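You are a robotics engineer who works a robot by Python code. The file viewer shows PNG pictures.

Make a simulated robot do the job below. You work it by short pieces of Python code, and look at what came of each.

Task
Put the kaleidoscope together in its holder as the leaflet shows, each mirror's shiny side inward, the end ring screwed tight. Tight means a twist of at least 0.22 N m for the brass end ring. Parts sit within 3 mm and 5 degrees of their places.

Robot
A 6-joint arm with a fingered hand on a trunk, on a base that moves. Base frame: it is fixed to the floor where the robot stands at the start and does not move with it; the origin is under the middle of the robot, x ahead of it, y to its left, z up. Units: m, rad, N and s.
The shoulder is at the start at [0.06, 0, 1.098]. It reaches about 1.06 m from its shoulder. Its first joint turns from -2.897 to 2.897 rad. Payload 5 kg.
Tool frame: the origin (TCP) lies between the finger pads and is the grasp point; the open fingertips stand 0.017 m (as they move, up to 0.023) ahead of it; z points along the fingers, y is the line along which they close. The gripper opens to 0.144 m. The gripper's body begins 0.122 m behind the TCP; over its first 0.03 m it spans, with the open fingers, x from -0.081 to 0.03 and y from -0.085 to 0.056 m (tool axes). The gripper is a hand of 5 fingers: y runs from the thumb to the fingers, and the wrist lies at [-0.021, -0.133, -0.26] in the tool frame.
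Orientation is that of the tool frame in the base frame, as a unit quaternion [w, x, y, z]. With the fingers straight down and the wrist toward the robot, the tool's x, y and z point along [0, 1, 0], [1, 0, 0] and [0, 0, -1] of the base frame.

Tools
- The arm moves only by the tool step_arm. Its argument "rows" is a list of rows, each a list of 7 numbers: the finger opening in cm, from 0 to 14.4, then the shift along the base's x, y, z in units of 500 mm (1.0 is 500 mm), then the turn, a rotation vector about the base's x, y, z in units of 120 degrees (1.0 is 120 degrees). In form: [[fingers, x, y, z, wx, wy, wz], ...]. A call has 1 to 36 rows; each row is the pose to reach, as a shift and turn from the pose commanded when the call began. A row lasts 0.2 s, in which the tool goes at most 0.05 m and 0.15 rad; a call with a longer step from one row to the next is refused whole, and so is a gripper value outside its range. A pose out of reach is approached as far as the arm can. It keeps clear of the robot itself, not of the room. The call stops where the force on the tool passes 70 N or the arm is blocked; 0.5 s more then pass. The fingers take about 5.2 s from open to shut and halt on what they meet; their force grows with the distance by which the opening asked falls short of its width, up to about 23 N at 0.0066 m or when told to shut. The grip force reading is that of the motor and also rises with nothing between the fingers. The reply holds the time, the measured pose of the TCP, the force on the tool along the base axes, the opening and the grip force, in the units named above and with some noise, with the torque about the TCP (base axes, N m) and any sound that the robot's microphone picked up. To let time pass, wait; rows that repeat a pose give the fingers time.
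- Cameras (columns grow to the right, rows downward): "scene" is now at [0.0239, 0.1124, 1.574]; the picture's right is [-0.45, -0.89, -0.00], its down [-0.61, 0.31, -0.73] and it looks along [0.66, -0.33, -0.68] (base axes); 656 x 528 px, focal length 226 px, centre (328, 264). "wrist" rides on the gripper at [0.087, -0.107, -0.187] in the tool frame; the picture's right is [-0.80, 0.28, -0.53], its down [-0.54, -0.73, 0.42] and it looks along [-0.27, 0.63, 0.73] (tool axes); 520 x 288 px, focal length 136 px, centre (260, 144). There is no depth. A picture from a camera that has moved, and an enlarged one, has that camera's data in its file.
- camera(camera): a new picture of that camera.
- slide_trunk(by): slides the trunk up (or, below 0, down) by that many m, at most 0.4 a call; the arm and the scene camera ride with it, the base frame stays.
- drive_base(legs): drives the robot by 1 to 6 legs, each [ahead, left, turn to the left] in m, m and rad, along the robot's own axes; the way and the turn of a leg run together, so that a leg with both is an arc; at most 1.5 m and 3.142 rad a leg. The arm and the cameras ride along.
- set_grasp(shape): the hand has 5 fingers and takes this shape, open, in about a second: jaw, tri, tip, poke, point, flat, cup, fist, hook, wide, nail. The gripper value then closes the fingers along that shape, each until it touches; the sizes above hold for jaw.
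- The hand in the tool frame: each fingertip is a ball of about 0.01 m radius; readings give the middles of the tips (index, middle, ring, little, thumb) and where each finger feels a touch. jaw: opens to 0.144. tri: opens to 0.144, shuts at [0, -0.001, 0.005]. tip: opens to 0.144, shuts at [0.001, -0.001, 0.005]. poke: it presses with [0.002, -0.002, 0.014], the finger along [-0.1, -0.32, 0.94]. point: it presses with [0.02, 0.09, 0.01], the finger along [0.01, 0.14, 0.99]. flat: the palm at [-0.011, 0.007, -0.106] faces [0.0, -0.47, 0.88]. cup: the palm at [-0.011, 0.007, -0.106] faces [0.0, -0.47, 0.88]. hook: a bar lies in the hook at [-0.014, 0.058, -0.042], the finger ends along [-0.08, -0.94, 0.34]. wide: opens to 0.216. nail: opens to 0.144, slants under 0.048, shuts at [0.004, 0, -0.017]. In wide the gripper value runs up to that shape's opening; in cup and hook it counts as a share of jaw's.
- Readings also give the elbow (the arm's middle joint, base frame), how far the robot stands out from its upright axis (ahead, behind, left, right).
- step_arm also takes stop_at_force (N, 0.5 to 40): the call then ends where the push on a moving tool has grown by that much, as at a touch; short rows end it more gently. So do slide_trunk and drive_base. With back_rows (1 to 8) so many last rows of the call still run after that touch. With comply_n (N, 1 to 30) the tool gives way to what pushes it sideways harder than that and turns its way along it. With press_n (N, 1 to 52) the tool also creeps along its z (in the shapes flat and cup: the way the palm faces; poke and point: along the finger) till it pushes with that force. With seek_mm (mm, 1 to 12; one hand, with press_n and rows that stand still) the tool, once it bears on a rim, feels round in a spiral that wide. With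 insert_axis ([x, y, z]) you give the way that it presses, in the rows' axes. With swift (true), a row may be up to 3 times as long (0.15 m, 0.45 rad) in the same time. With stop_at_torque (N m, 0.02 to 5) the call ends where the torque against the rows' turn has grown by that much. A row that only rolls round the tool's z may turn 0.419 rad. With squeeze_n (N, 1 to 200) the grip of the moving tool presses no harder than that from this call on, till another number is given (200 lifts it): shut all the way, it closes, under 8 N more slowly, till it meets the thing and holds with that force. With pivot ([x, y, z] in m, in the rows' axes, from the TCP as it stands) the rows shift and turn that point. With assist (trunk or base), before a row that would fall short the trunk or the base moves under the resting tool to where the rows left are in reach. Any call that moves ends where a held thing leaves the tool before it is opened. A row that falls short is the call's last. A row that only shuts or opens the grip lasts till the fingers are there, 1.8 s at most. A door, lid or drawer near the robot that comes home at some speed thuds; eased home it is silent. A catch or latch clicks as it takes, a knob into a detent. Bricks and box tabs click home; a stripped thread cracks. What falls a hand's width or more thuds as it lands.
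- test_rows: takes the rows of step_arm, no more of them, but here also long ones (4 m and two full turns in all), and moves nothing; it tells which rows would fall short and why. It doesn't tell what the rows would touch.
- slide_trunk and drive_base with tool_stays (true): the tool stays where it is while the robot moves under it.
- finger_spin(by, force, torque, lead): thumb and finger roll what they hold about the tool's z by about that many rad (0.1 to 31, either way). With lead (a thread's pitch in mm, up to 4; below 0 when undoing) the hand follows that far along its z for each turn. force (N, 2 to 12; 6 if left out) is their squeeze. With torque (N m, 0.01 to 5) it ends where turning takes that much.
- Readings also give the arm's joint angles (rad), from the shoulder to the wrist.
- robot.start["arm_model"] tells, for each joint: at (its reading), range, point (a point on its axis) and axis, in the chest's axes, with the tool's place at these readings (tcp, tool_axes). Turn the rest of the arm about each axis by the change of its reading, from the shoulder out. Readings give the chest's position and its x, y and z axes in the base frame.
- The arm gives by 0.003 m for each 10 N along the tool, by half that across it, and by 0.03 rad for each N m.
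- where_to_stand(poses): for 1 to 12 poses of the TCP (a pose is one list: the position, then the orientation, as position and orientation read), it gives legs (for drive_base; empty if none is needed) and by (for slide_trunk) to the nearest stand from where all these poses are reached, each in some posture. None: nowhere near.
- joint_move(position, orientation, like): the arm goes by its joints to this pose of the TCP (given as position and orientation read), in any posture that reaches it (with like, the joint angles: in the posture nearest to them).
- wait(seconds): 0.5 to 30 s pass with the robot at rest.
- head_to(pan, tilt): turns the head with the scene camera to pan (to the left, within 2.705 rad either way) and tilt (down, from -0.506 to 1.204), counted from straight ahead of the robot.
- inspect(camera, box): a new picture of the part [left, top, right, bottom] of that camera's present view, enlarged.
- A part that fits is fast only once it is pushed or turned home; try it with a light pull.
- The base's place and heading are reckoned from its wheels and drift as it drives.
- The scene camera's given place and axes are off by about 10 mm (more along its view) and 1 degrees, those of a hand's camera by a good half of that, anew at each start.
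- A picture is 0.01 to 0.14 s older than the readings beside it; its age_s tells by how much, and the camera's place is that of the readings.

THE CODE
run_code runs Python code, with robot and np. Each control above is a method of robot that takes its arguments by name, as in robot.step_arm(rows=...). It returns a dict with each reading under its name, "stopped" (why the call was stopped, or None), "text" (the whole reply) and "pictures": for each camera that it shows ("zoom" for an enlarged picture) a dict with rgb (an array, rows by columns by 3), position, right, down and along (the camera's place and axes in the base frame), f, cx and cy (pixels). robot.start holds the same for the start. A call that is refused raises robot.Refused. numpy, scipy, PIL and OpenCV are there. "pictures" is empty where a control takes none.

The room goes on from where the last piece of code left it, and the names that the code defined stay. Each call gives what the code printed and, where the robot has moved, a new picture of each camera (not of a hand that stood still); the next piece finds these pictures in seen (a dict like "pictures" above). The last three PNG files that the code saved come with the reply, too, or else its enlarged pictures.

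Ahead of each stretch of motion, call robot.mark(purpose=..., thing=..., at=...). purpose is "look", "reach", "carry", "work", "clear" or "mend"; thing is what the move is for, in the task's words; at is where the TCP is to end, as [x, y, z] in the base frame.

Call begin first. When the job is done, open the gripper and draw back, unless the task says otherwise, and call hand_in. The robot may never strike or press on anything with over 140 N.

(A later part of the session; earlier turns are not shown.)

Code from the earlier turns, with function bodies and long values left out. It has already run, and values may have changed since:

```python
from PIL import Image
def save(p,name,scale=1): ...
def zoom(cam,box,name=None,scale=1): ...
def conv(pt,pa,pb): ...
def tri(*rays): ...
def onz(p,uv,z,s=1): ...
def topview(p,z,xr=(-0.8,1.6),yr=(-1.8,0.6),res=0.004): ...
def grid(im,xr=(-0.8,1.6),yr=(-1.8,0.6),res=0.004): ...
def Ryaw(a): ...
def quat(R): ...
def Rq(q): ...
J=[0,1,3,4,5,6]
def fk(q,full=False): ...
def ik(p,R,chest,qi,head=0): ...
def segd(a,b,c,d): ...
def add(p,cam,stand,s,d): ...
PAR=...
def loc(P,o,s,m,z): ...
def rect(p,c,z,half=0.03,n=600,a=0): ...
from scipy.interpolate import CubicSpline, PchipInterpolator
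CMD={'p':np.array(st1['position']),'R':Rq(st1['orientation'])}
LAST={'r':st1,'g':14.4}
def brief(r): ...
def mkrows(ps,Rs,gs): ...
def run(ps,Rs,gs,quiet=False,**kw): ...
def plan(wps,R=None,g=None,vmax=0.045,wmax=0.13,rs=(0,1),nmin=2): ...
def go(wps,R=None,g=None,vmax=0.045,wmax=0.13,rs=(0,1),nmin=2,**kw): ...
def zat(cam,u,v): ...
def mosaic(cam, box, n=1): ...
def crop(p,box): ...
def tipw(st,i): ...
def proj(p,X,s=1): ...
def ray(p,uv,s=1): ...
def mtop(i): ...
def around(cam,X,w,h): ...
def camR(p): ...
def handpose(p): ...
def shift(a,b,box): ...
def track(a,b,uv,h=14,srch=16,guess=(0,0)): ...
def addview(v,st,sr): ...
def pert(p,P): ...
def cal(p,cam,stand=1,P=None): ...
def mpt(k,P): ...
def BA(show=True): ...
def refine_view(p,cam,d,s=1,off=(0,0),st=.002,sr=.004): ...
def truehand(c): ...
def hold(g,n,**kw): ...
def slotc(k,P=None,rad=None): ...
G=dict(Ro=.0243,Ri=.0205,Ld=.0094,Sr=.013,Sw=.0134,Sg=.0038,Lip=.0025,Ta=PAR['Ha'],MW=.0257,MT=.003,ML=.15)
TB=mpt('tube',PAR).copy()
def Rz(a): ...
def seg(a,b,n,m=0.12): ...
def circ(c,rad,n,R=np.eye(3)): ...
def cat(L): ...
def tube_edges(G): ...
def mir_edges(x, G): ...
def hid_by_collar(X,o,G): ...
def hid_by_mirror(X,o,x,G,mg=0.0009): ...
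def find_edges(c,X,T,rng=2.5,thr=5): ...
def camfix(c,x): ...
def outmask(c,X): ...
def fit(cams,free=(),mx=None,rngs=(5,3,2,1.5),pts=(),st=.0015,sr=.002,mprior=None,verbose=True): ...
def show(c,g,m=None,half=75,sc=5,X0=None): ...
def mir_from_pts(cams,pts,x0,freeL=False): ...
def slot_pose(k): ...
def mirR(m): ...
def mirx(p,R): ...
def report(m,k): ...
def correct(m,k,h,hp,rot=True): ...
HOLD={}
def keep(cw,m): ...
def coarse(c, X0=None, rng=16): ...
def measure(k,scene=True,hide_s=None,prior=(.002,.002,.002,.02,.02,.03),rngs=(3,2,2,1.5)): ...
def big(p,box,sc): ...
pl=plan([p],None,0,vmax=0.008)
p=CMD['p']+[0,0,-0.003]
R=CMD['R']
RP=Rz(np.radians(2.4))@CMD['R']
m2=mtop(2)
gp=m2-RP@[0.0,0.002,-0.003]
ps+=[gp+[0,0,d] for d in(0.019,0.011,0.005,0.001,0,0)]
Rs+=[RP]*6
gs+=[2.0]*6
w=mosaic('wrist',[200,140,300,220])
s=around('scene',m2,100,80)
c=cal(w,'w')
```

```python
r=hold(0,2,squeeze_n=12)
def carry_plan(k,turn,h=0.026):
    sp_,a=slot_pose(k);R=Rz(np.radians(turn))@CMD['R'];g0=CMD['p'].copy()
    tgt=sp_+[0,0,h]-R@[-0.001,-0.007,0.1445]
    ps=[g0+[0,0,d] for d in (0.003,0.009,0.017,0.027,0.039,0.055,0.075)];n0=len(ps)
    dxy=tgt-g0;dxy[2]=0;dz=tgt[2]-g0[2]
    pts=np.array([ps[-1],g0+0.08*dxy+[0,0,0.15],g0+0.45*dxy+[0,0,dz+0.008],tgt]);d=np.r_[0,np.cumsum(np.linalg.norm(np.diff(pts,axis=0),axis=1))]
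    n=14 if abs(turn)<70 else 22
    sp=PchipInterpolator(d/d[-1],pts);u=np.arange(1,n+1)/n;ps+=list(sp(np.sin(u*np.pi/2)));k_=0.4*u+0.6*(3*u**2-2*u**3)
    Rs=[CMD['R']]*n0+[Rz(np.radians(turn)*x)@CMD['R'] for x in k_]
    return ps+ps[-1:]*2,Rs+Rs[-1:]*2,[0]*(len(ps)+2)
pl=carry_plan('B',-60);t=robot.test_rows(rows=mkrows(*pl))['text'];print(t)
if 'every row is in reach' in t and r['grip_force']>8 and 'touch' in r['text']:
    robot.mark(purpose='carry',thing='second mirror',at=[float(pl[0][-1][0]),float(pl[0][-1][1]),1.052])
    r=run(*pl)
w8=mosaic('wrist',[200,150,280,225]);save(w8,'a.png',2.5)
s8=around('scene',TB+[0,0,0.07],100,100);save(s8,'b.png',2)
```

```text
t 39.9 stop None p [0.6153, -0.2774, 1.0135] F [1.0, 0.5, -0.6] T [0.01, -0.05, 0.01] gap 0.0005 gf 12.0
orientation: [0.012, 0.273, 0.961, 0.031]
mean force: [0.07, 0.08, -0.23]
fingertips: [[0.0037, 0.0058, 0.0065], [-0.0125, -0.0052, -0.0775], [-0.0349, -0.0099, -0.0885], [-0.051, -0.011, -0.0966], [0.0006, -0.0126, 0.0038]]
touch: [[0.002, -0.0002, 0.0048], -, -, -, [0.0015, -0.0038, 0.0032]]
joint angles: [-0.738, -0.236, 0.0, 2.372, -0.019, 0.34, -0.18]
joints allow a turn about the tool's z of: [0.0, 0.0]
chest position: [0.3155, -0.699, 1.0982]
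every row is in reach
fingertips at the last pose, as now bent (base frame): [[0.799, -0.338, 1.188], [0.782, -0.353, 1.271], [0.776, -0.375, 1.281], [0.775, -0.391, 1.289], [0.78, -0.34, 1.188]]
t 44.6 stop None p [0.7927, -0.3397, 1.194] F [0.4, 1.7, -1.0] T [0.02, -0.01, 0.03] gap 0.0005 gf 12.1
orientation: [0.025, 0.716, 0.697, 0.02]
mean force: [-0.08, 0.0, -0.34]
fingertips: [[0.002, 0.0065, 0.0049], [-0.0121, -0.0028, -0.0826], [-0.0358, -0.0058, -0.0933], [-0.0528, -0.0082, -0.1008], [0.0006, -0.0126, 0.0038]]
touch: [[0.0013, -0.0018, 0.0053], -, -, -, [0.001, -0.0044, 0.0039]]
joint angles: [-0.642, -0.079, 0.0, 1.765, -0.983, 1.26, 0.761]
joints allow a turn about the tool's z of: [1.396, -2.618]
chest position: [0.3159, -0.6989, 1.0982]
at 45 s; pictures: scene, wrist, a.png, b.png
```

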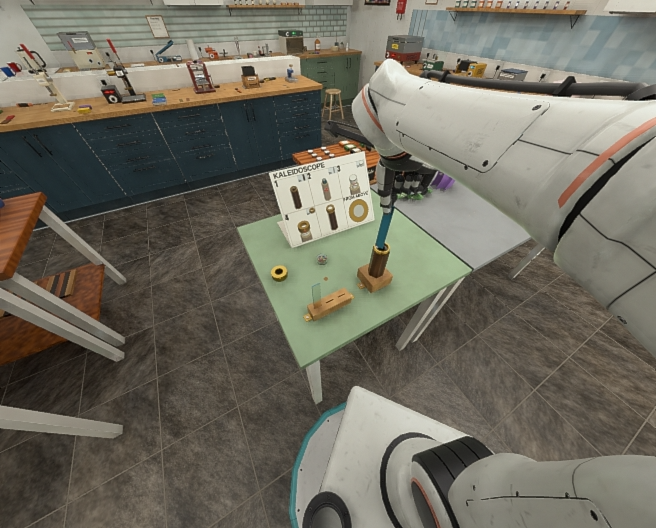

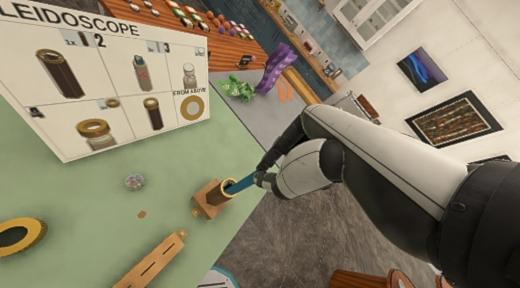

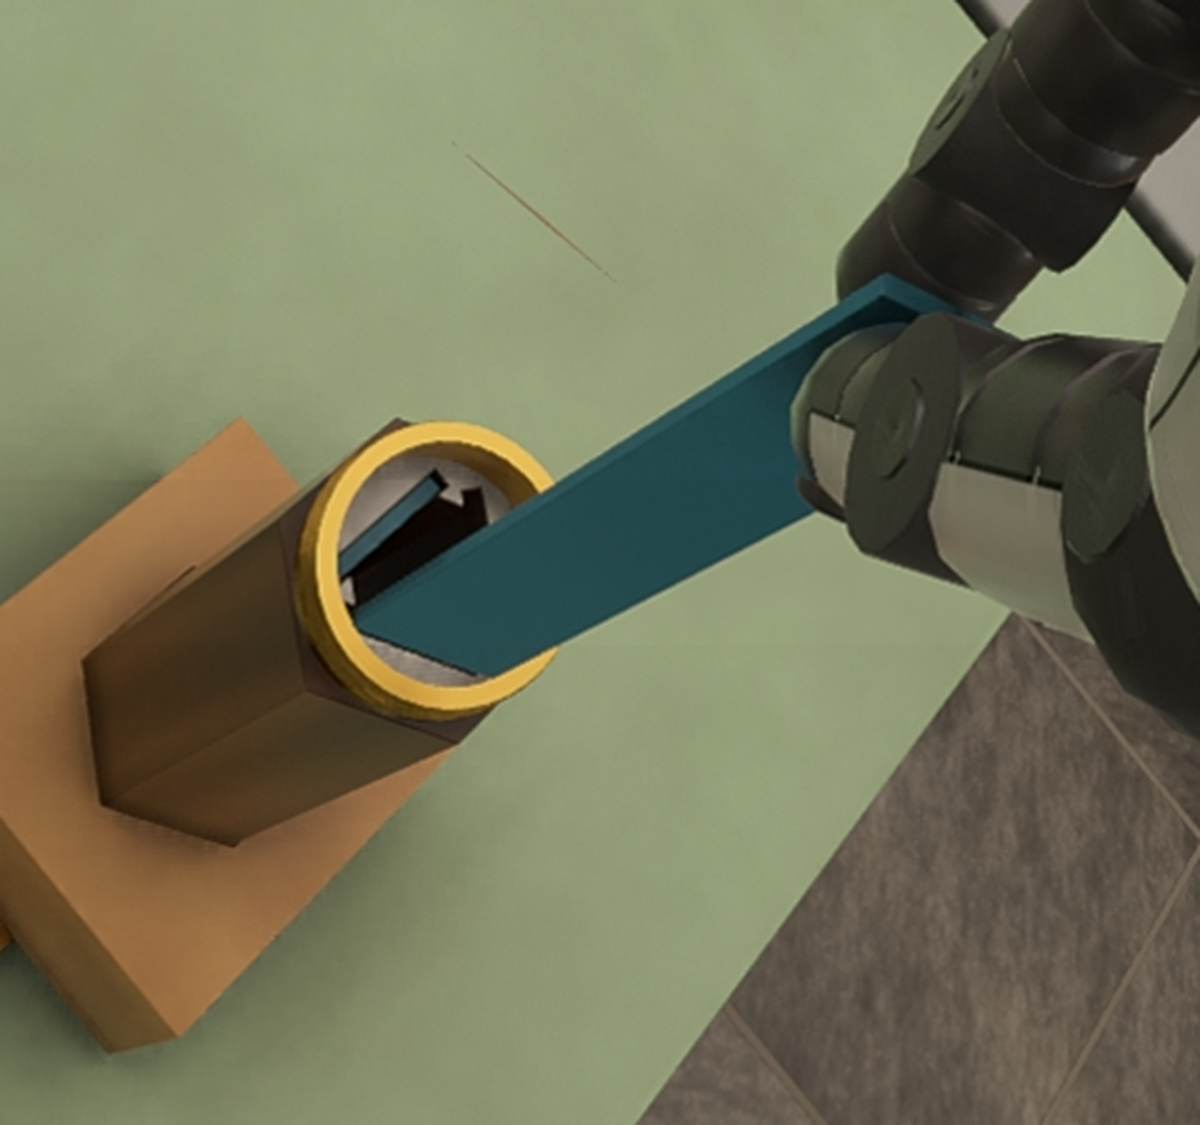

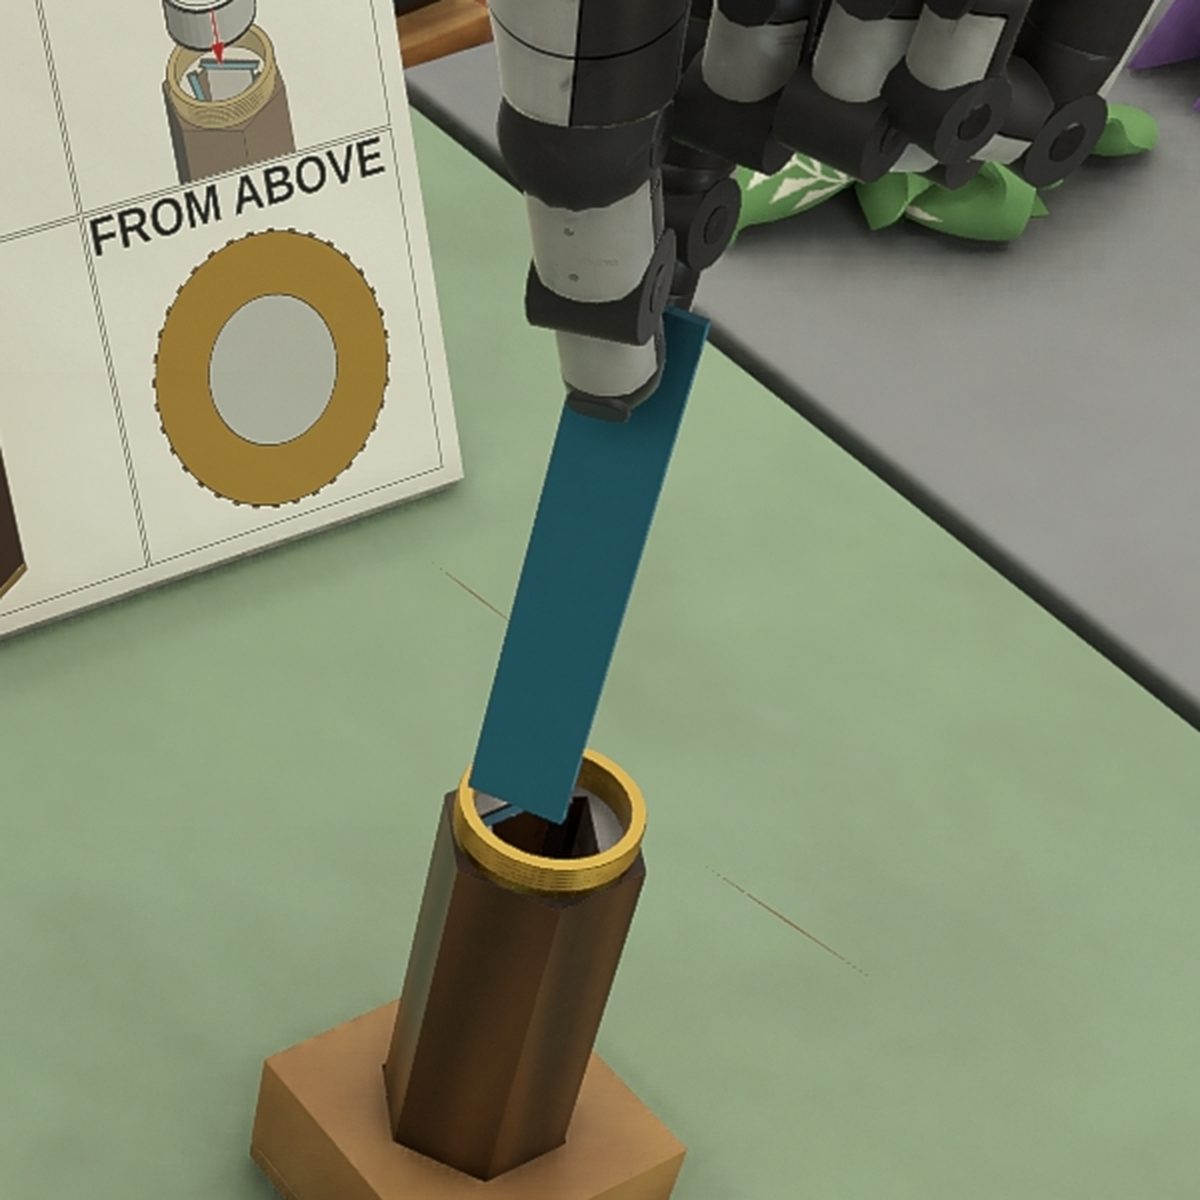

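```python
c8=refine_view(w8,'w',{'H++t':(242,416),'H--t':(180,1038),'H--b':(108,1055),'tube':(447,566)},2.5)
cs8=refine_view(s8,'s',{'H-+t':(266,1060),'H+-t':(686,1150),'tube':(549,804)},2,st=.0007,sr=.001);cs8.update(st=.0007,sr=.001)
mp=[(0,(1,1,0),np.array((353,626))/2.5),(0,(-1,1,0),np.array((490,679))/2.5),(0,(1,-1,1),np.array((886,273))/2.5),(1,(1,1,0),np.array((469,788))/2),(1,(-1,1,0),np.array((561,825))/2),(1,(-1,-1,1),np.array((712,318))/2)]
pB,aB=slot_pose('B')
x=mir_from_pts([c8,cs8],mp,np.r_[pB+[0,0,.026],0,0,aB],True)
WH=[np.array([(780,410),(820,330),(950,295),(1200,295),(1200,700),(780,530)])/2.5]
c8['hide']=WH;cs8['hide']=[np.array([(520,250),(670,250),(670,400),(630,430),(550,430)])/2]
cs_,g,m=fit([c8,cs8],free=('MW','ML'),mx=x[:6],pts=mp);report(m,'B');keep(cs_[0],m)
Image.fromarray(np.hstack([show(c,g,m) for c in cs_])).save('a.png')
```

```text
view fix [ 0.0009  0.001  -0.0003  0.0016  0.0022  0.0008] rms 0.4071991139310895
view fix [-0.0001 -0.0001 -0.      0.0002  0.0001 -0.0001] rms 0.3124625401102287
pts [ 0.7883 -0.3405  1.047   0.0069  0.028  -3.0495  0.1497] [-0.8 -0.2  1.   0.   0.2 -0.1 -0.3 -0.   0.   0.3 -0.2  0.2]
n 494 med 0.42 MW=25.95(0.05) ML=148.40(0.33)
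camfix [[-1.4, 1.1, -0.5, -4.0, 0.8, 5.5], [-0.6, 0.1, 0.0, 0.8, 0.6, -0.1]]
mirror [ 0.7871 -0.34    1.0473  0.0065  0.0351 -3.0279] sd [0.08 0.05 0.14 1.28 2.79 3.81]
offset mm (along, outward, up) [ 5.02  8.06 25.01] rot deg [ 1.96 -0.59  0.77]
in hand: bottom [ 0.0003 -0.014   0.1447] top [-0.002   0.0005 -0.003 ] normal [-0.1337 -0.9865 -0.0949] hand-cmd [-1.4009  3.2859 -0.3144]
at 45 s; pictures: a.png
```

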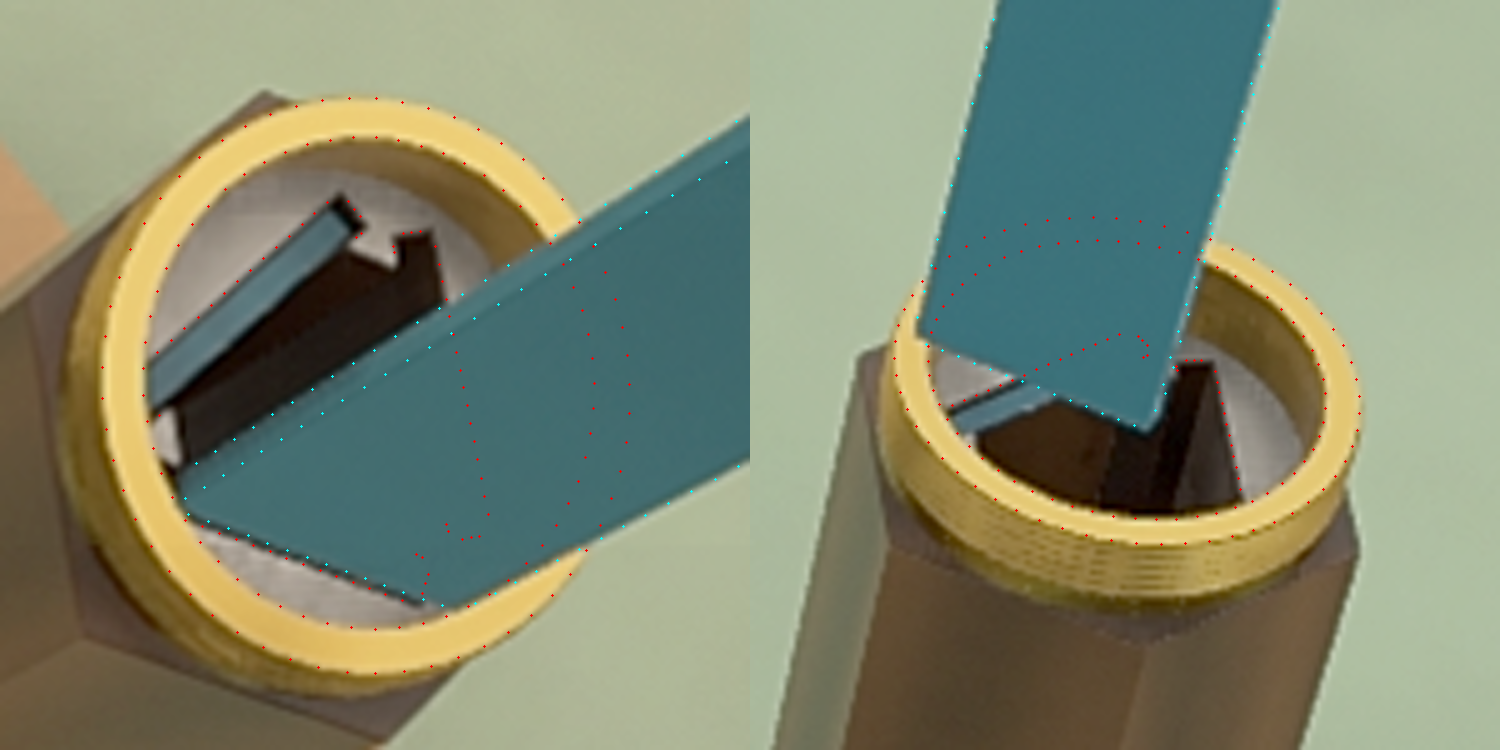

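```python
G['MW']=0.0258
p1,R1=correct(m,'B',0.017,HOLD['hp']);p2,_=correct(m,'B',0.008,HOLD['hp'])
ps,Rs,gs=plan([p1],R1,0,vmax=0.004,wmax=0.02)
r=run(ps+[p1+(p2-p1)*s for s in(.35,.7,1,1,1)],Rs+[R1]*5,gs+[0]*5)
m=measure('B')
```

```text
t 46.3 stop None p [0.7952, -0.3436, 1.1761] F [0.1, 0.0, -0.7] T [-0.02, -0.02, -0.01] gap 0.0005 gf 11.6
orientation: [0.04, 0.721, 0.691, 0.03]
mean force: [0.16, 0.07, -0.04]
fingertips: [[0.002, 0.0065, 0.0049], [-0.0121, -0.0028, -0.0826], [-0.0358, -0.0058, -0.0933], [-0.0528, -0.0082, -0.1008], [0.0006, -0.0126, 0.0038]]
touch: [[0.0018, -0.0005, 0.0051], -, -, -, [0.0008, -0.0035, 0.0039]]
joint angles: [-0.653, -0.084, 0.0, 1.822, -1.031, 1.216, 0.853]
joints allow a turn about the tool's z of: [1.571, -2.618]
chest position: [0.3159, -0.6989, 1.0982]
n 473 med 0.45 
camfix [[-0.4, -0.8, -0.4, -1.4, 1.2, 7.3], [-0.2, 0.5, -0.2, 0.2, 0.9, -0.1]]
mirror [ 0.7951 -0.3441  1.0305  0.0025  0.0014 -3.0501] sd [0.06 0.05 0.12 1.14 1.91 3.46]
offset mm (along, outward, up) [0.09 0.53 8.28] rot deg [ 0.07 -0.15 -0.5 ]
in hand: bottom [ 0.0004 -0.0143  0.1446] top [-0.0019  0.0004 -0.0032] normal [-0.1281 -0.9871 -0.0961] hand-cmd [-1.5369  2.8229 -0.1234]
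at 46 s; pictures: scene, wrist, a.png
```

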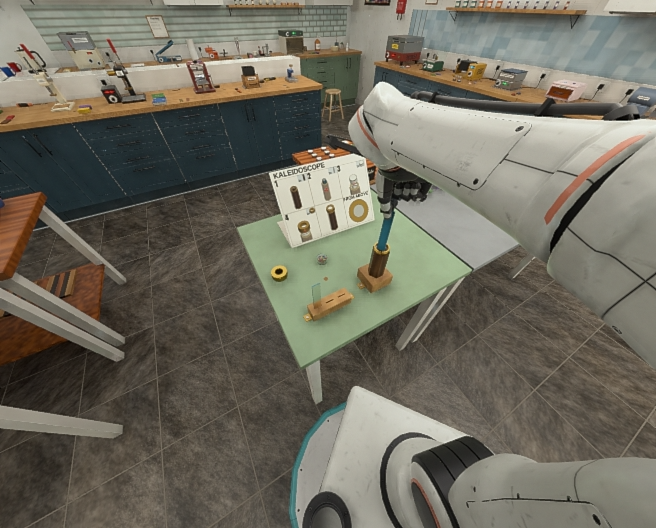

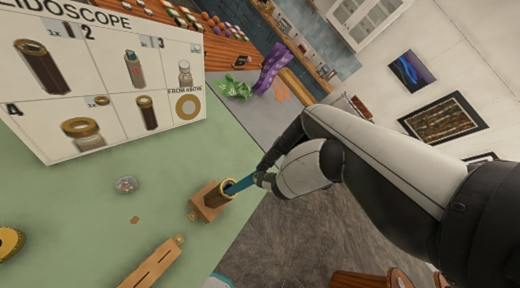

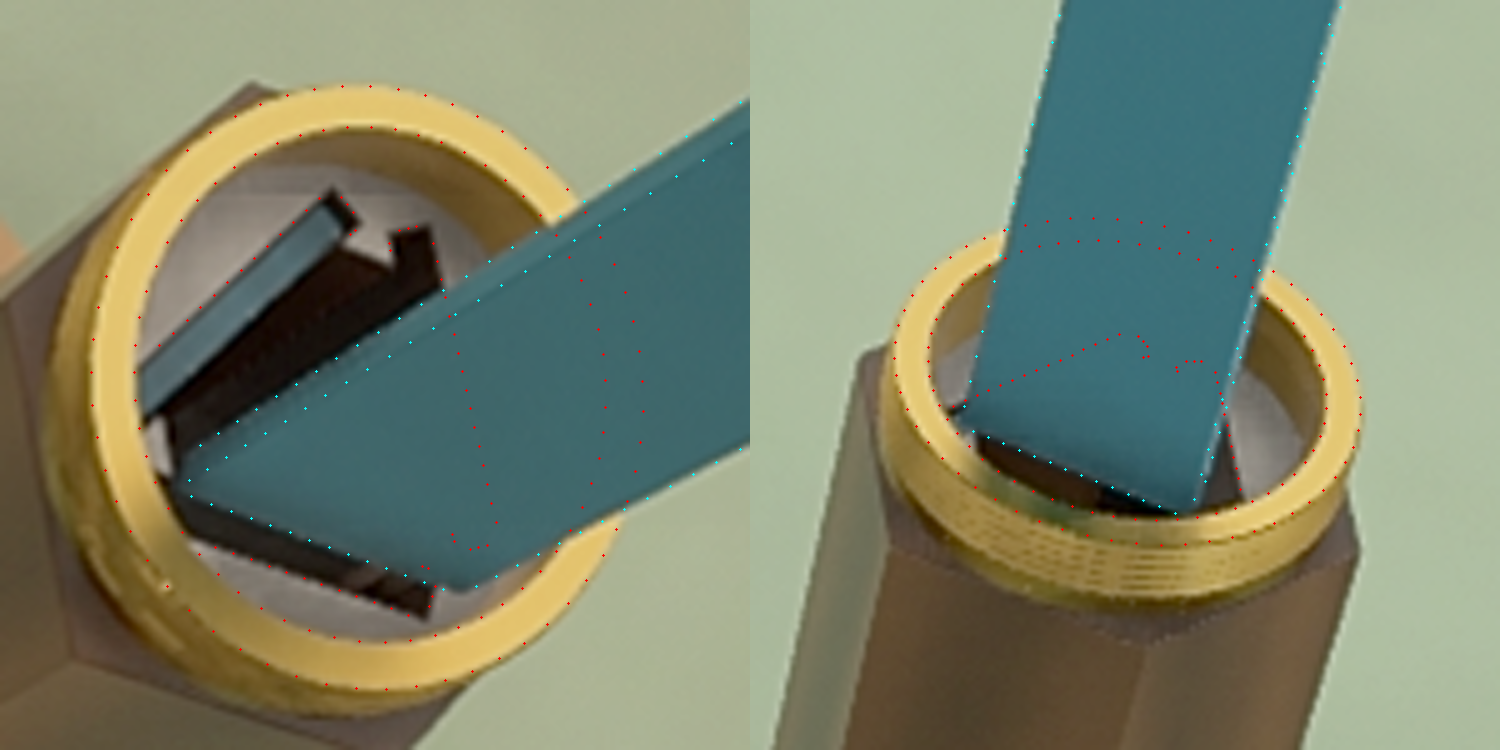

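```python
p1,R1=correct(m,'B',0.0,HOLD['hp'])
ps=[p1+[0,0,d] for d in(0.007,0.0055,0.004,0.0025,0.001,-0.0005,-0.002,-0.004,-0.006)]
r=run(ps,[R1]*len(ps),[0]*len(ps),stop_at_force=2.0)
m=measure('B')
```

```text
t 48.5 stop None p [0.7958, -0.3427, 1.1621] F [-0.3, 0.5, -0.1] T [-0.01, -0.01, -0.05] gap 0.0005 gf 12.4
orientation: [0.039, 0.718, 0.694, 0.029]
fingertips: [[0.002, 0.0065, 0.0049], [-0.0121, -0.0028, -0.0826], [-0.0358, -0.0058, -0.0933], [-0.0528, -0.0082, -0.1008], [0.0006, -0.0126, 0.0038]]
touch: [[0.0013, -0.0006, 0.0055], -, -, -, [0.0009, -0.004, 0.0035]]
joint angles: [-0.653, -0.082, 0.0, 1.855, -1.03, 1.178, 0.885]
joints allow a turn about the tool's z of: [1.571, -2.618]
chest position: [0.3159, -0.6989, 1.0982]
n 412 med 0.4 
camfix [[-0.4, -0.2, 0.0, -1.3, 0.9, 4.0], [-0.0, 0.3, -0.2, 0.6, 1.1, -0.1]]
mirror [ 0.7955 -0.3441  1.0157  0.001  -0.0006 -3.0463] sd [0.1  0.06 0.42 1.21 2.49 4.08]
offset mm (along, outward, up) [ 0.15  0.13 -6.56] rot deg [-0.04 -0.05 -0.29]
in hand: bottom [ 0.0002 -0.0137  0.1454] top [-0.0023  0.0008 -0.0023] normal [-0.1252 -0.9876 -0.0951] hand-cmd [-2.2983  3.2295  0.0949]
at 49 s; pictures: scene, wrist, a.png
```

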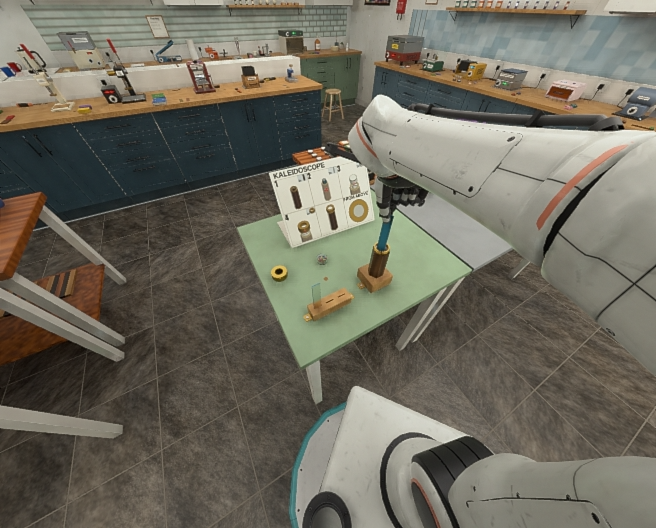

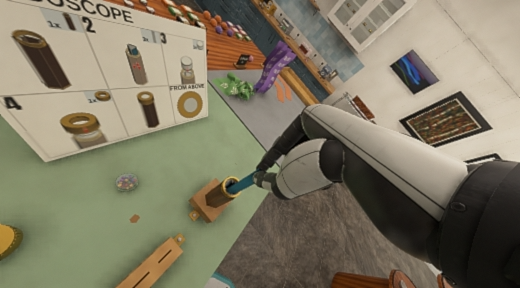

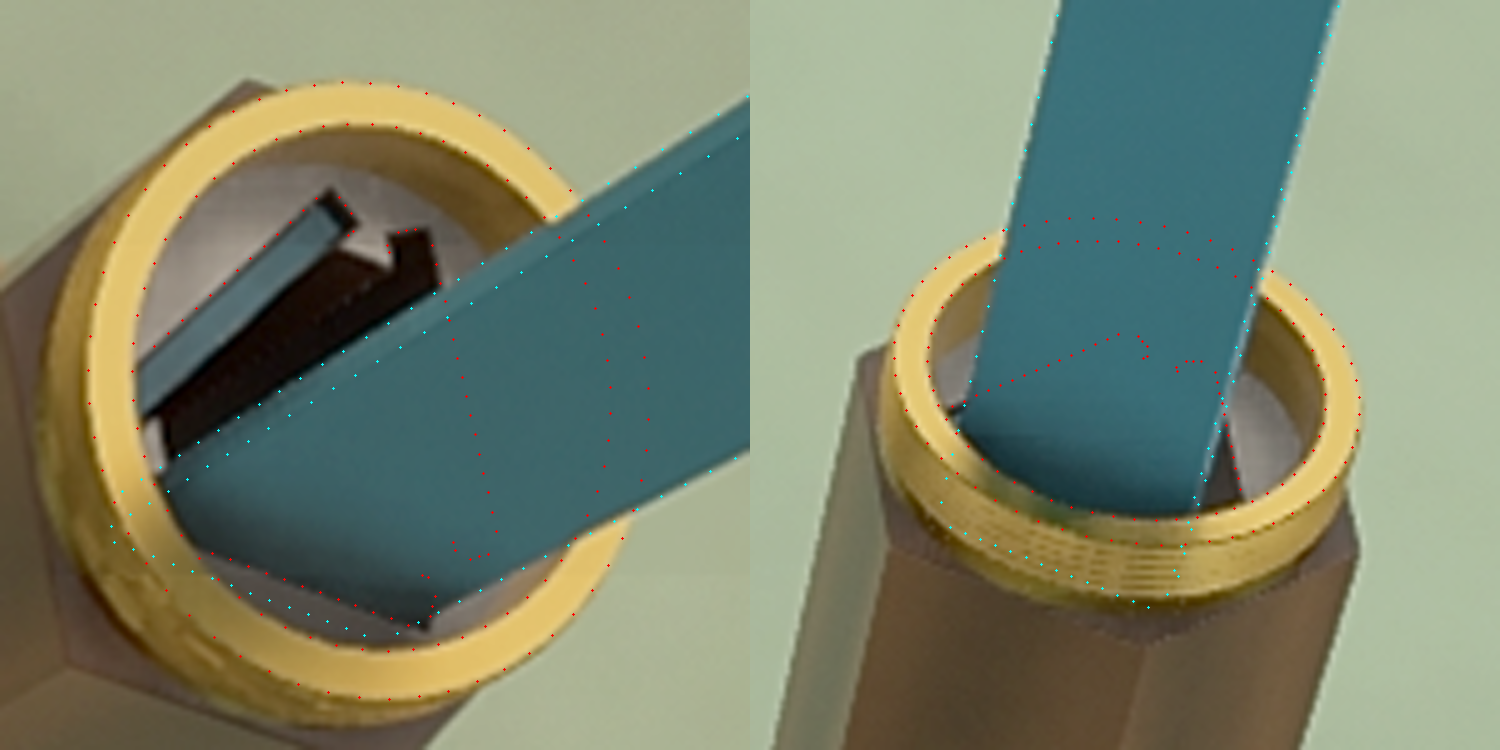

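```python
p=CMD['p'].copy();p[2]=TB[2]+0.0205
pl=plan([p],None,0,vmax=0.008);t=robot.test_rows(rows=mkrows(*pl))['text'];print(t)
r=run(*pl,stop_at_force=6)
if not r['stopped']:
    robot.mark(purpose='clear',thing='second mirror',at=[float(v) for v in p])
    r=hold(2.0,1)
w=mosaic('wrist',[220,145,300,220]);save(w,'a.png',2)
s=around('scene',TB,100,80);save(s,'b.png',2)
```

```text
every row is in reach
fingertips at the last pose, as now bent (base frame): [[0.803, -0.342, 1.049], [0.785, -0.354, 1.137], [0.78, -0.378, 1.146], [0.777, -0.394, 1.154], [0.784, -0.343, 1.049]]
t 53.5 stop None p [0.7962, -0.3449, 1.0535] F [1.1, -0.4, -0.3] T [0.0, -0.01, 0.01] gap 0.0003 gf 12.3
orientation: [0.038, 0.718, 0.694, 0.03]
fingertips: [[0.002, 0.0065, 0.0049], [-0.0121, -0.0028, -0.0826], [-0.0358, -0.0058, -0.0933], [-0.0528, -0.0082, -0.1008], [-0.0002, -0.0123, 0.0033]]
touch: [[0.0005, -0.0013, 0.0053], -, -, -, [0.0005, -0.0038, 0.0038]]
joint angles: [-0.651, -0.009, 0.0, 2.049, -1.107, 0.946, 1.194]
joints allow a turn about the tool's z of: [3.142, -0.524]
chest position: [0.3159, -0.6989, 1.0982]
t 55.0 stop None p [0.7964, -0.3446, 1.0537] F [0.4, 0.2, 0.4] T [-0.02, 0.01, 0.02] gap 0.0202 gf 0.0
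orientation: [0.038, 0.718, 0.694, 0.03]
mean force: [0.14, -0.14, -0.21]
fingertips: [[0.0011, 0.0206, 0.0066], [-0.0116, -0.0077, -0.0702], [-0.0354, -0.0099, -0.081], [-0.0522, -0.0102, -0.0905], [0.0001, -0.0212, 0.004]]
joint angles: [-0.651, -0.007, 0.0, 2.047, -1.107, 0.948, 1.192]
joints allow a turn about the tool's z of: [3.142, -0.524]
chest position: [0.3159, -0.6989, 1.0982]
at 55 s; pictures: scene, wrist, a.png, b.png
```

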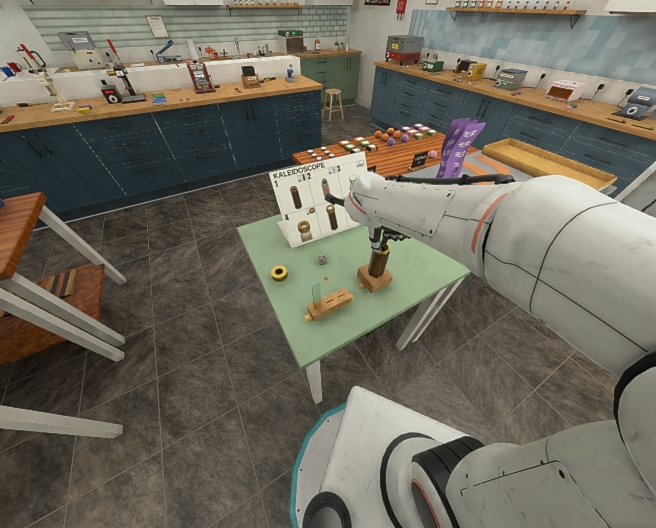

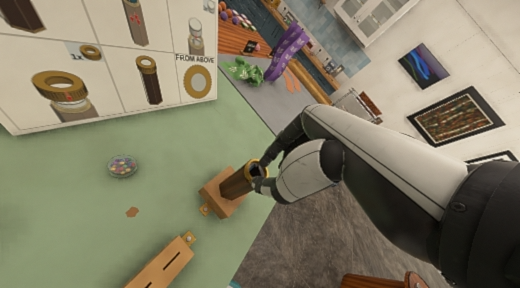

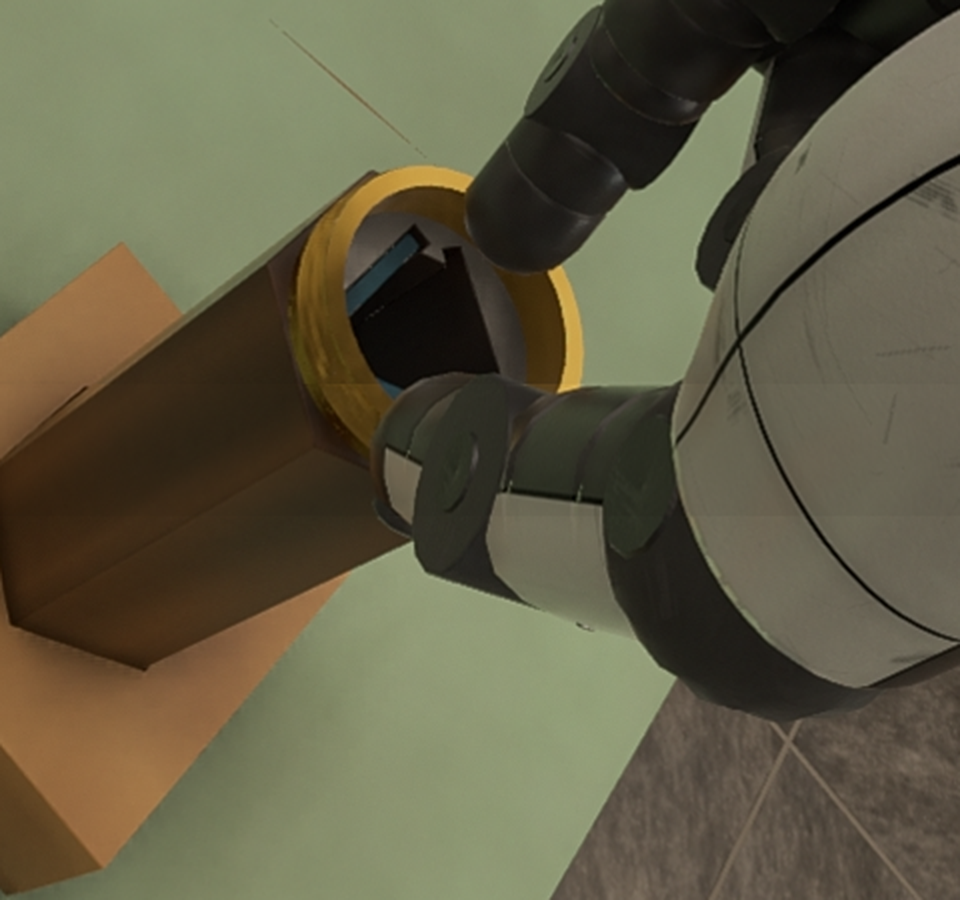

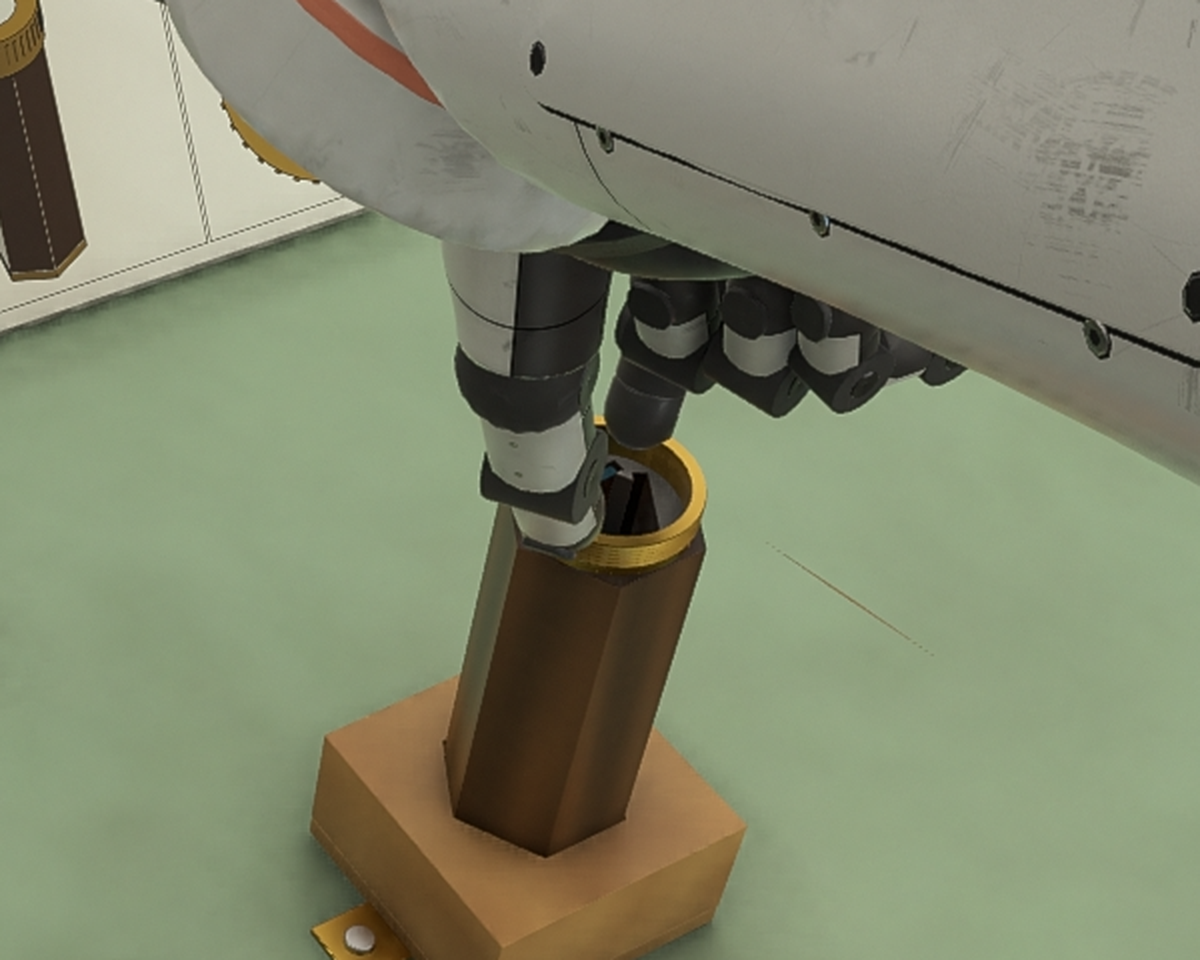

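```python
def simik(ps,Rs,q=None,pr=True):
    r=LAST['r'];q=np.array(r['joint angles']) if q is None else q;ch=np.array(r['chest position']);hd=np.arctan2(r['chest axes'][0][1],r['chest axes'][0][0]);Q=[q]
    for p,R in zip(ps,Rs):
        q,e=ik(p,R,ch,q,hd);Q.append(q)
        if pr: print(np.array(p),q[J].round(2),round(e,4))
    Q=np.array(Q);print('min j5',Q[:,5].min().round(2),'max step',abs(np.diff(Q,axis=0)).max().round(2));return q
m1=mtop(1);gp=m1-RP@[0.001,0.002,-0.002]
ps,Rs,gs=plan([CMD['p']+[-0.02,0.008,0.035],CMD['p']+[-0.11,0.04,0.06],gp+[0.02,-0.008,0.065],gp+[0,0,0.028]],RP,2.0,vmax=0.035,rs=(0.05,0.75))
ps+=[gp+[0,0,d] for d in(0.019,0.011,0.005,0.001,0,0)];Rs+=[RP]*6;gs+=[2.0]*6
simik(ps,Rs);print(robot.test_rows(rows=mkrows(ps,Rs,gs))['text'])
pC,aC=slot_pose('C');RC=Rz(np.radians(-122))@RP
print(robot.test_rows(rows=mkrows([pC+[0,0,0.18],pC+[0,0,0.18],pC+[0,0,0.1],pC+[0,0,0.03]],[CMD['R'],RC,RC,RC],[2]*4))['text'])
```

```text
[ 0.793  -0.3434  1.0646] [-0.66 -0.02  2.04 -1.1   0.97  1.17] 0.0
[ 0.7863 -0.3407  1.078 ] [-0.66 -0.06  2.04 -1.06  0.95  1.09] 0.0
[ 0.7765 -0.3369  1.0891] [-0.65 -0.1   2.06 -1.    0.9   0.99] 0.0
[ 0.762  -0.3316  1.097 ] [-0.66 -0.15  2.08 -0.93  0.85  0.87] 0.0
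[ 0.7422 -0.3247  1.1044] [-0.67 -0.2   2.11 -0.84  0.8   0.74] 0.0
[ 0.719  -0.3167  1.1103] [-0.68 -0.24  2.13 -0.73  0.76  0.6 ] 0.0
[ 0.6952 -0.3082  1.1134] [-0.69 -0.28  2.16 -0.61  0.72  0.43] 0.0
[ 0.6728 -0.2996  1.1126] [-0.7  -0.31  2.18 -0.47  0.68  0.25] 0.0
[ 0.6496 -0.2904  1.1071] [-0.72 -0.32  2.2  -0.33  0.64  0.07] 0.0
[ 0.6279 -0.2815  1.0984] [-0.73 -0.33  2.23 -0.18  0.61 -0.13] 0.0
[ 0.6096 -0.274   1.0883] [-0.76 -0.32  2.25 -0.13  0.58 -0.19] 0.0
[ 0.5962 -0.2685  1.0782] [-0.8  -0.32  2.28 -0.18  0.55 -0.09] 0.0
[ 0.587  -0.2648  1.0657] [-0.83 -0.31  2.3  -0.22  0.52 -0.01] 0.0
[ 0.5806 -0.2623  1.0523] [-0.85 -0.3   2.32 -0.25  0.48  0.05] 0.0
[ 0.5766 -0.2607  1.0415] [-0.87 -0.29  2.34 -0.28  0.45  0.1 ] 0.0
[ 0.5766 -0.2607  1.0325] [-0.87 -0.28  2.36 -0.28  0.42  0.12] 0.0
[ 0.5766 -0.2607  1.0245] [-0.87 -0.27  2.37 -0.29  0.39  0.14] 0.0
[ 0.5766 -0.2607  1.0185] [-0.87 -0.26  2.38 -0.29  0.37  0.16] 0.0
[ 0.5766 -0.2607  1.0145] [-0.87 -0.25  2.38 -0.3   0.36  0.17] 0.0
[ 0.5766 -0.2607  1.0135] [-0.87 -0.25  2.38 -0.3   0.35  0.17] 0.0
[ 0.5766 -0.2607  1.0135] [-0.87 -0.25  2.38 -0.3   0.35  0.17] 0.0
min j5 0.35 max step 0.19
every row is in reach
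fingertips at the last pose, as now bent (base frame): [[0.586, -0.24, 1.009], [0.58, -0.275, 1.083], [0.598, -0.289, 1.094], [0.611, -0.3, 1.104], [0.565, -0.277, 1.009]]
every row is in reach
fingertips at the last pose, as now bent (base frame): [[0.823, -0.369, 1.048], [0.797, -0.345, 1.122], [0.775, -0.353, 1.133], [0.759, -0.358, 1.143], [0.803, -0.332, 1.047]]
at 55 s; pictures: scene, wrist
```

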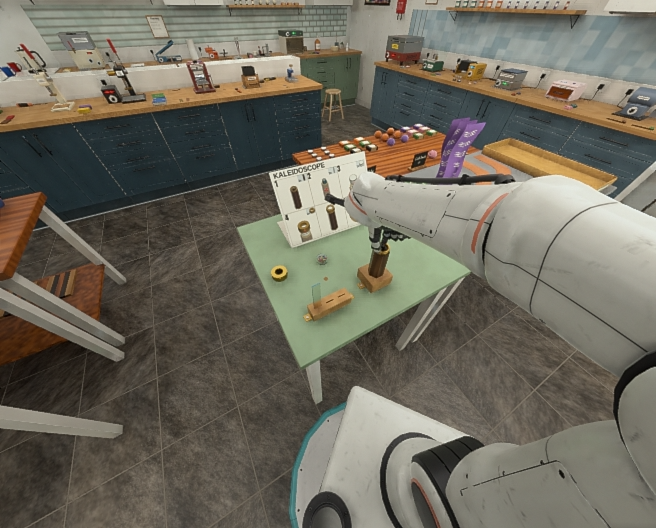

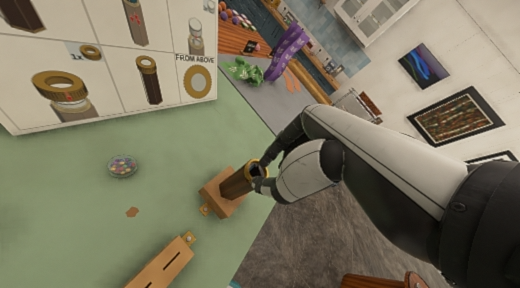

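```python
robot.mark(purpose='reach',thing='third mirror',at=[float(v) for v in gp])
r=run(ps,Rs,gs)
w=mosaic('wrist',[200,140,300,220]);save(w,'a.png',2)
s=around('scene',m1,100,80);save(s,'b.png',1)
c=cal(w,'w');print([proj(c,mpt(k,PAR),2) for k in('m1-','m1+')],truehand(c)[0]-CMD['p'])
```

```text
t 60.1 stop None p [0.5757, -0.2584, 1.0145] F [0.2, 0.5, 0.1] T [-0.02, 0.03, 0.01] gap 0.0199 gf 0.1
orientation: [0.012, 0.272, 0.962, 0.029]
fingertips: [[0.0008, 0.0198, 0.0056], [-0.0116, -0.0054, -0.0677], [-0.0345, -0.0103, -0.0789], [-0.0515, -0.012, -0.0872], [0.0001, -0.0212, 0.004]]
joint angles: [-0.873, -0.248, 0.0, 2.377, -0.314, 0.361, 0.192]
joints allow a turn about the tool's z of: [0.0, 0.0]
chest position: [0.3154, -0.6989, 1.0982]
[array([690.6534, 335.2848]), array([836.2371, 404.7165])] [-0.0003  0.0006  0.0005]
at 60 s; pictures: scene, wrist, a.png, b.png
```

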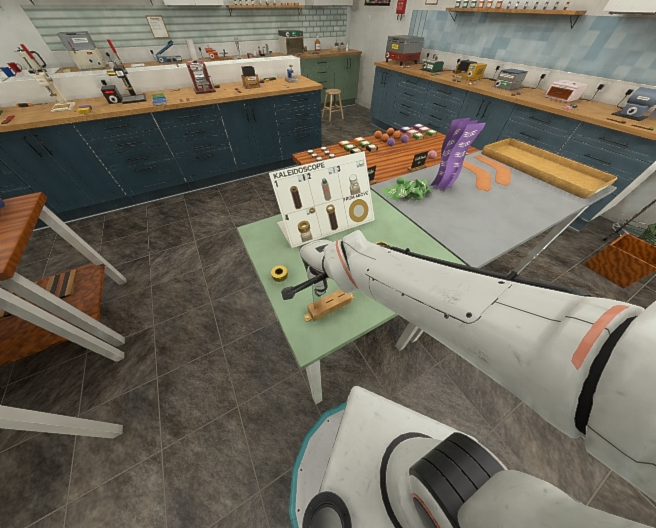

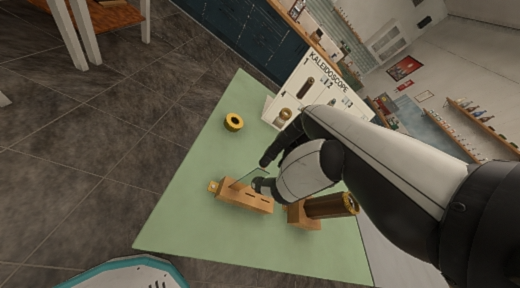

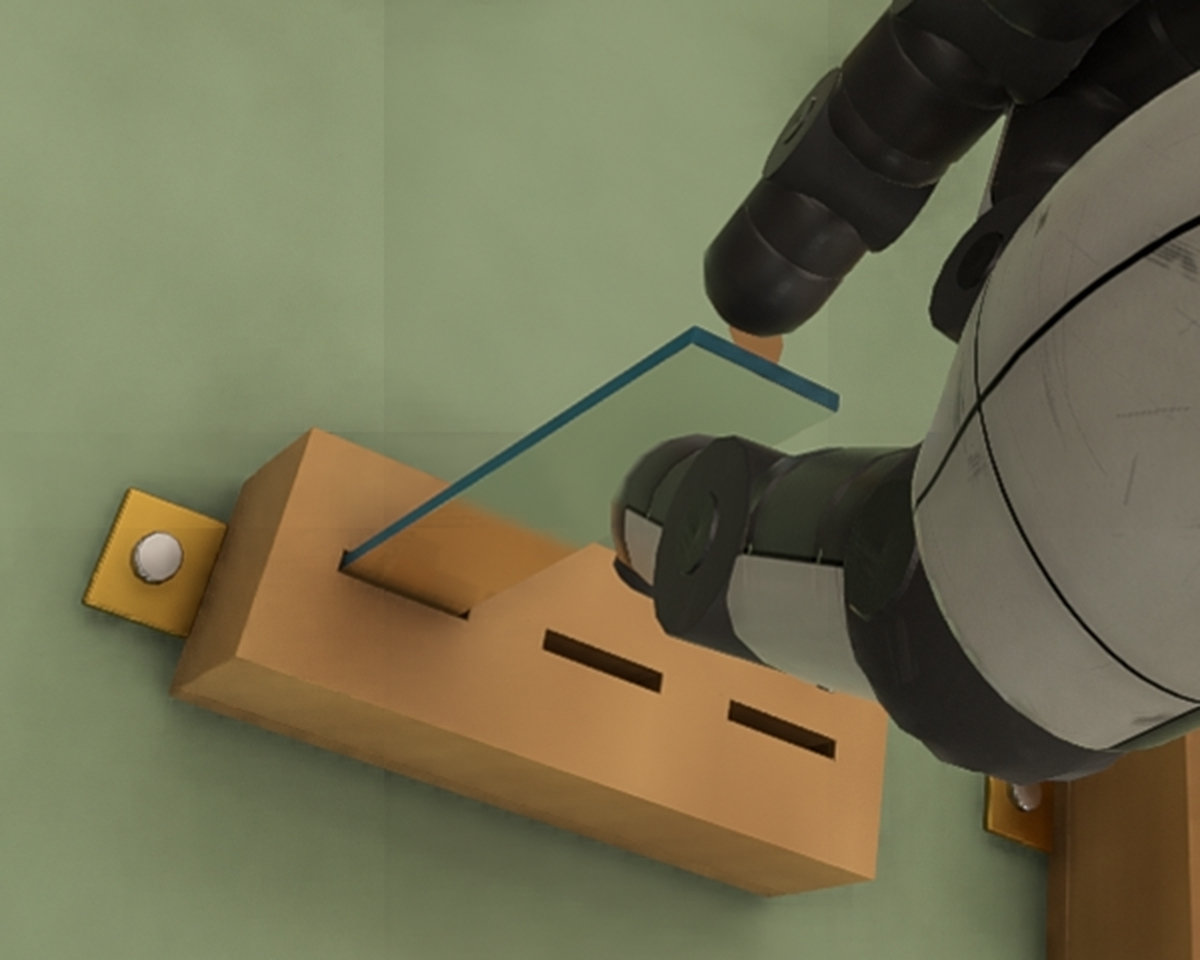

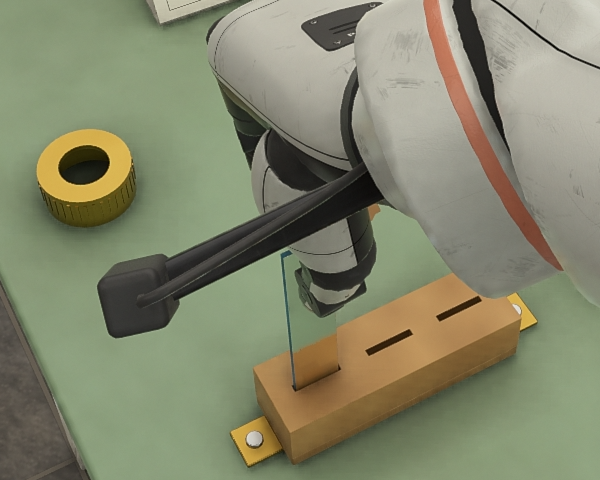

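```python
r=hold(0,2,squeeze_n=12)
pl=carry_plan('C',-120);t=robot.test_rows(rows=mkrows(*pl))['text'];print(t);simik(pl[0],pl[1],pr=False)
if 'every row is in reach' in t and r['grip_force']>8 and 'touch' in r['text']:
    robot.mark(purpose='carry',thing='third mirror',at=[float(pl[0][-1][0]),float(pl[0][-1][1]),1.052])
    r=run(*pl)
w9=mosaic('wrist',[200,150,280,225]);save(w9,'a.png',2.5)
s9=around('scene',TB+[0,0,0.07],100,100);save(s9,'b.png',2)
```

```text
t 62.0 stop None p [0.5758, -0.2584, 1.0144] F [-0.2, 0.6, -0.3] T [-0.04, 0.0, 0.01] gap 0.0002 gf 11.6
orientation: [0.012, 0.272, 0.962, 0.029]
mean force: [0.0, 0.04, 0.02]
fingertips: [[0.003, 0.0068, 0.0063], [-0.0113, -0.0053, -0.0801], [-0.0357, -0.0082, -0.0896], [-0.0527, -0.0095, -0.098], [0.0, -0.0106, 0.0038]]
touch: [[0.0017, -0.0003, 0.0043], -, -, -, [0.0021, -0.0031, 0.0037]]
joint angles: [-0.873, -0.248, 0.0, 2.379, -0.316, 0.36, 0.192]
joints allow a turn about the tool's z of: [0.0, 0.0]
chest position: [0.3154, -0.6989, 1.0982]
every row is in reach
fingertips at the last pose, as now bent (base frame): [[0.819, -0.353, 1.188], [0.798, -0.344, 1.273], [0.775, -0.35, 1.283], [0.761, -0.359, 1.291], [0.808, -0.338, 1.189]]
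min j5 0.36 max step 0.09
t 69.5 stop None p [0.815, -0.3475, 1.1942] F [0.0, -0.3, 0.3] T [0.0, -0.02, 0.03] gap 0.0002 gf 12.1
orientation: [0.033, 0.969, 0.245, 0.004]
mean force: [-0.07, -0.07, -0.49]
fingertips: [[0.001, 0.0069, 0.0057], [-0.0118, -0.0039, -0.082], [-0.0351, -0.0064, -0.0924], [-0.0522, -0.0074, -0.1007], [0.001, -0.0109, 0.0045]]
touch: [[0.0005, 0.0003, 0.0053], -, -, -, [0.0027, -0.0034, 0.0053]]
joint angles: [-0.674, 0.375, 0.0, 1.211, -1.515, 2.32, 1.049]
joints allow a turn about the tool's z of: [0.349, -3.665]
chest position: [0.3161, -0.6981, 1.0975]
at 69 s; pictures: scene, wrist, a.png, b.png
```

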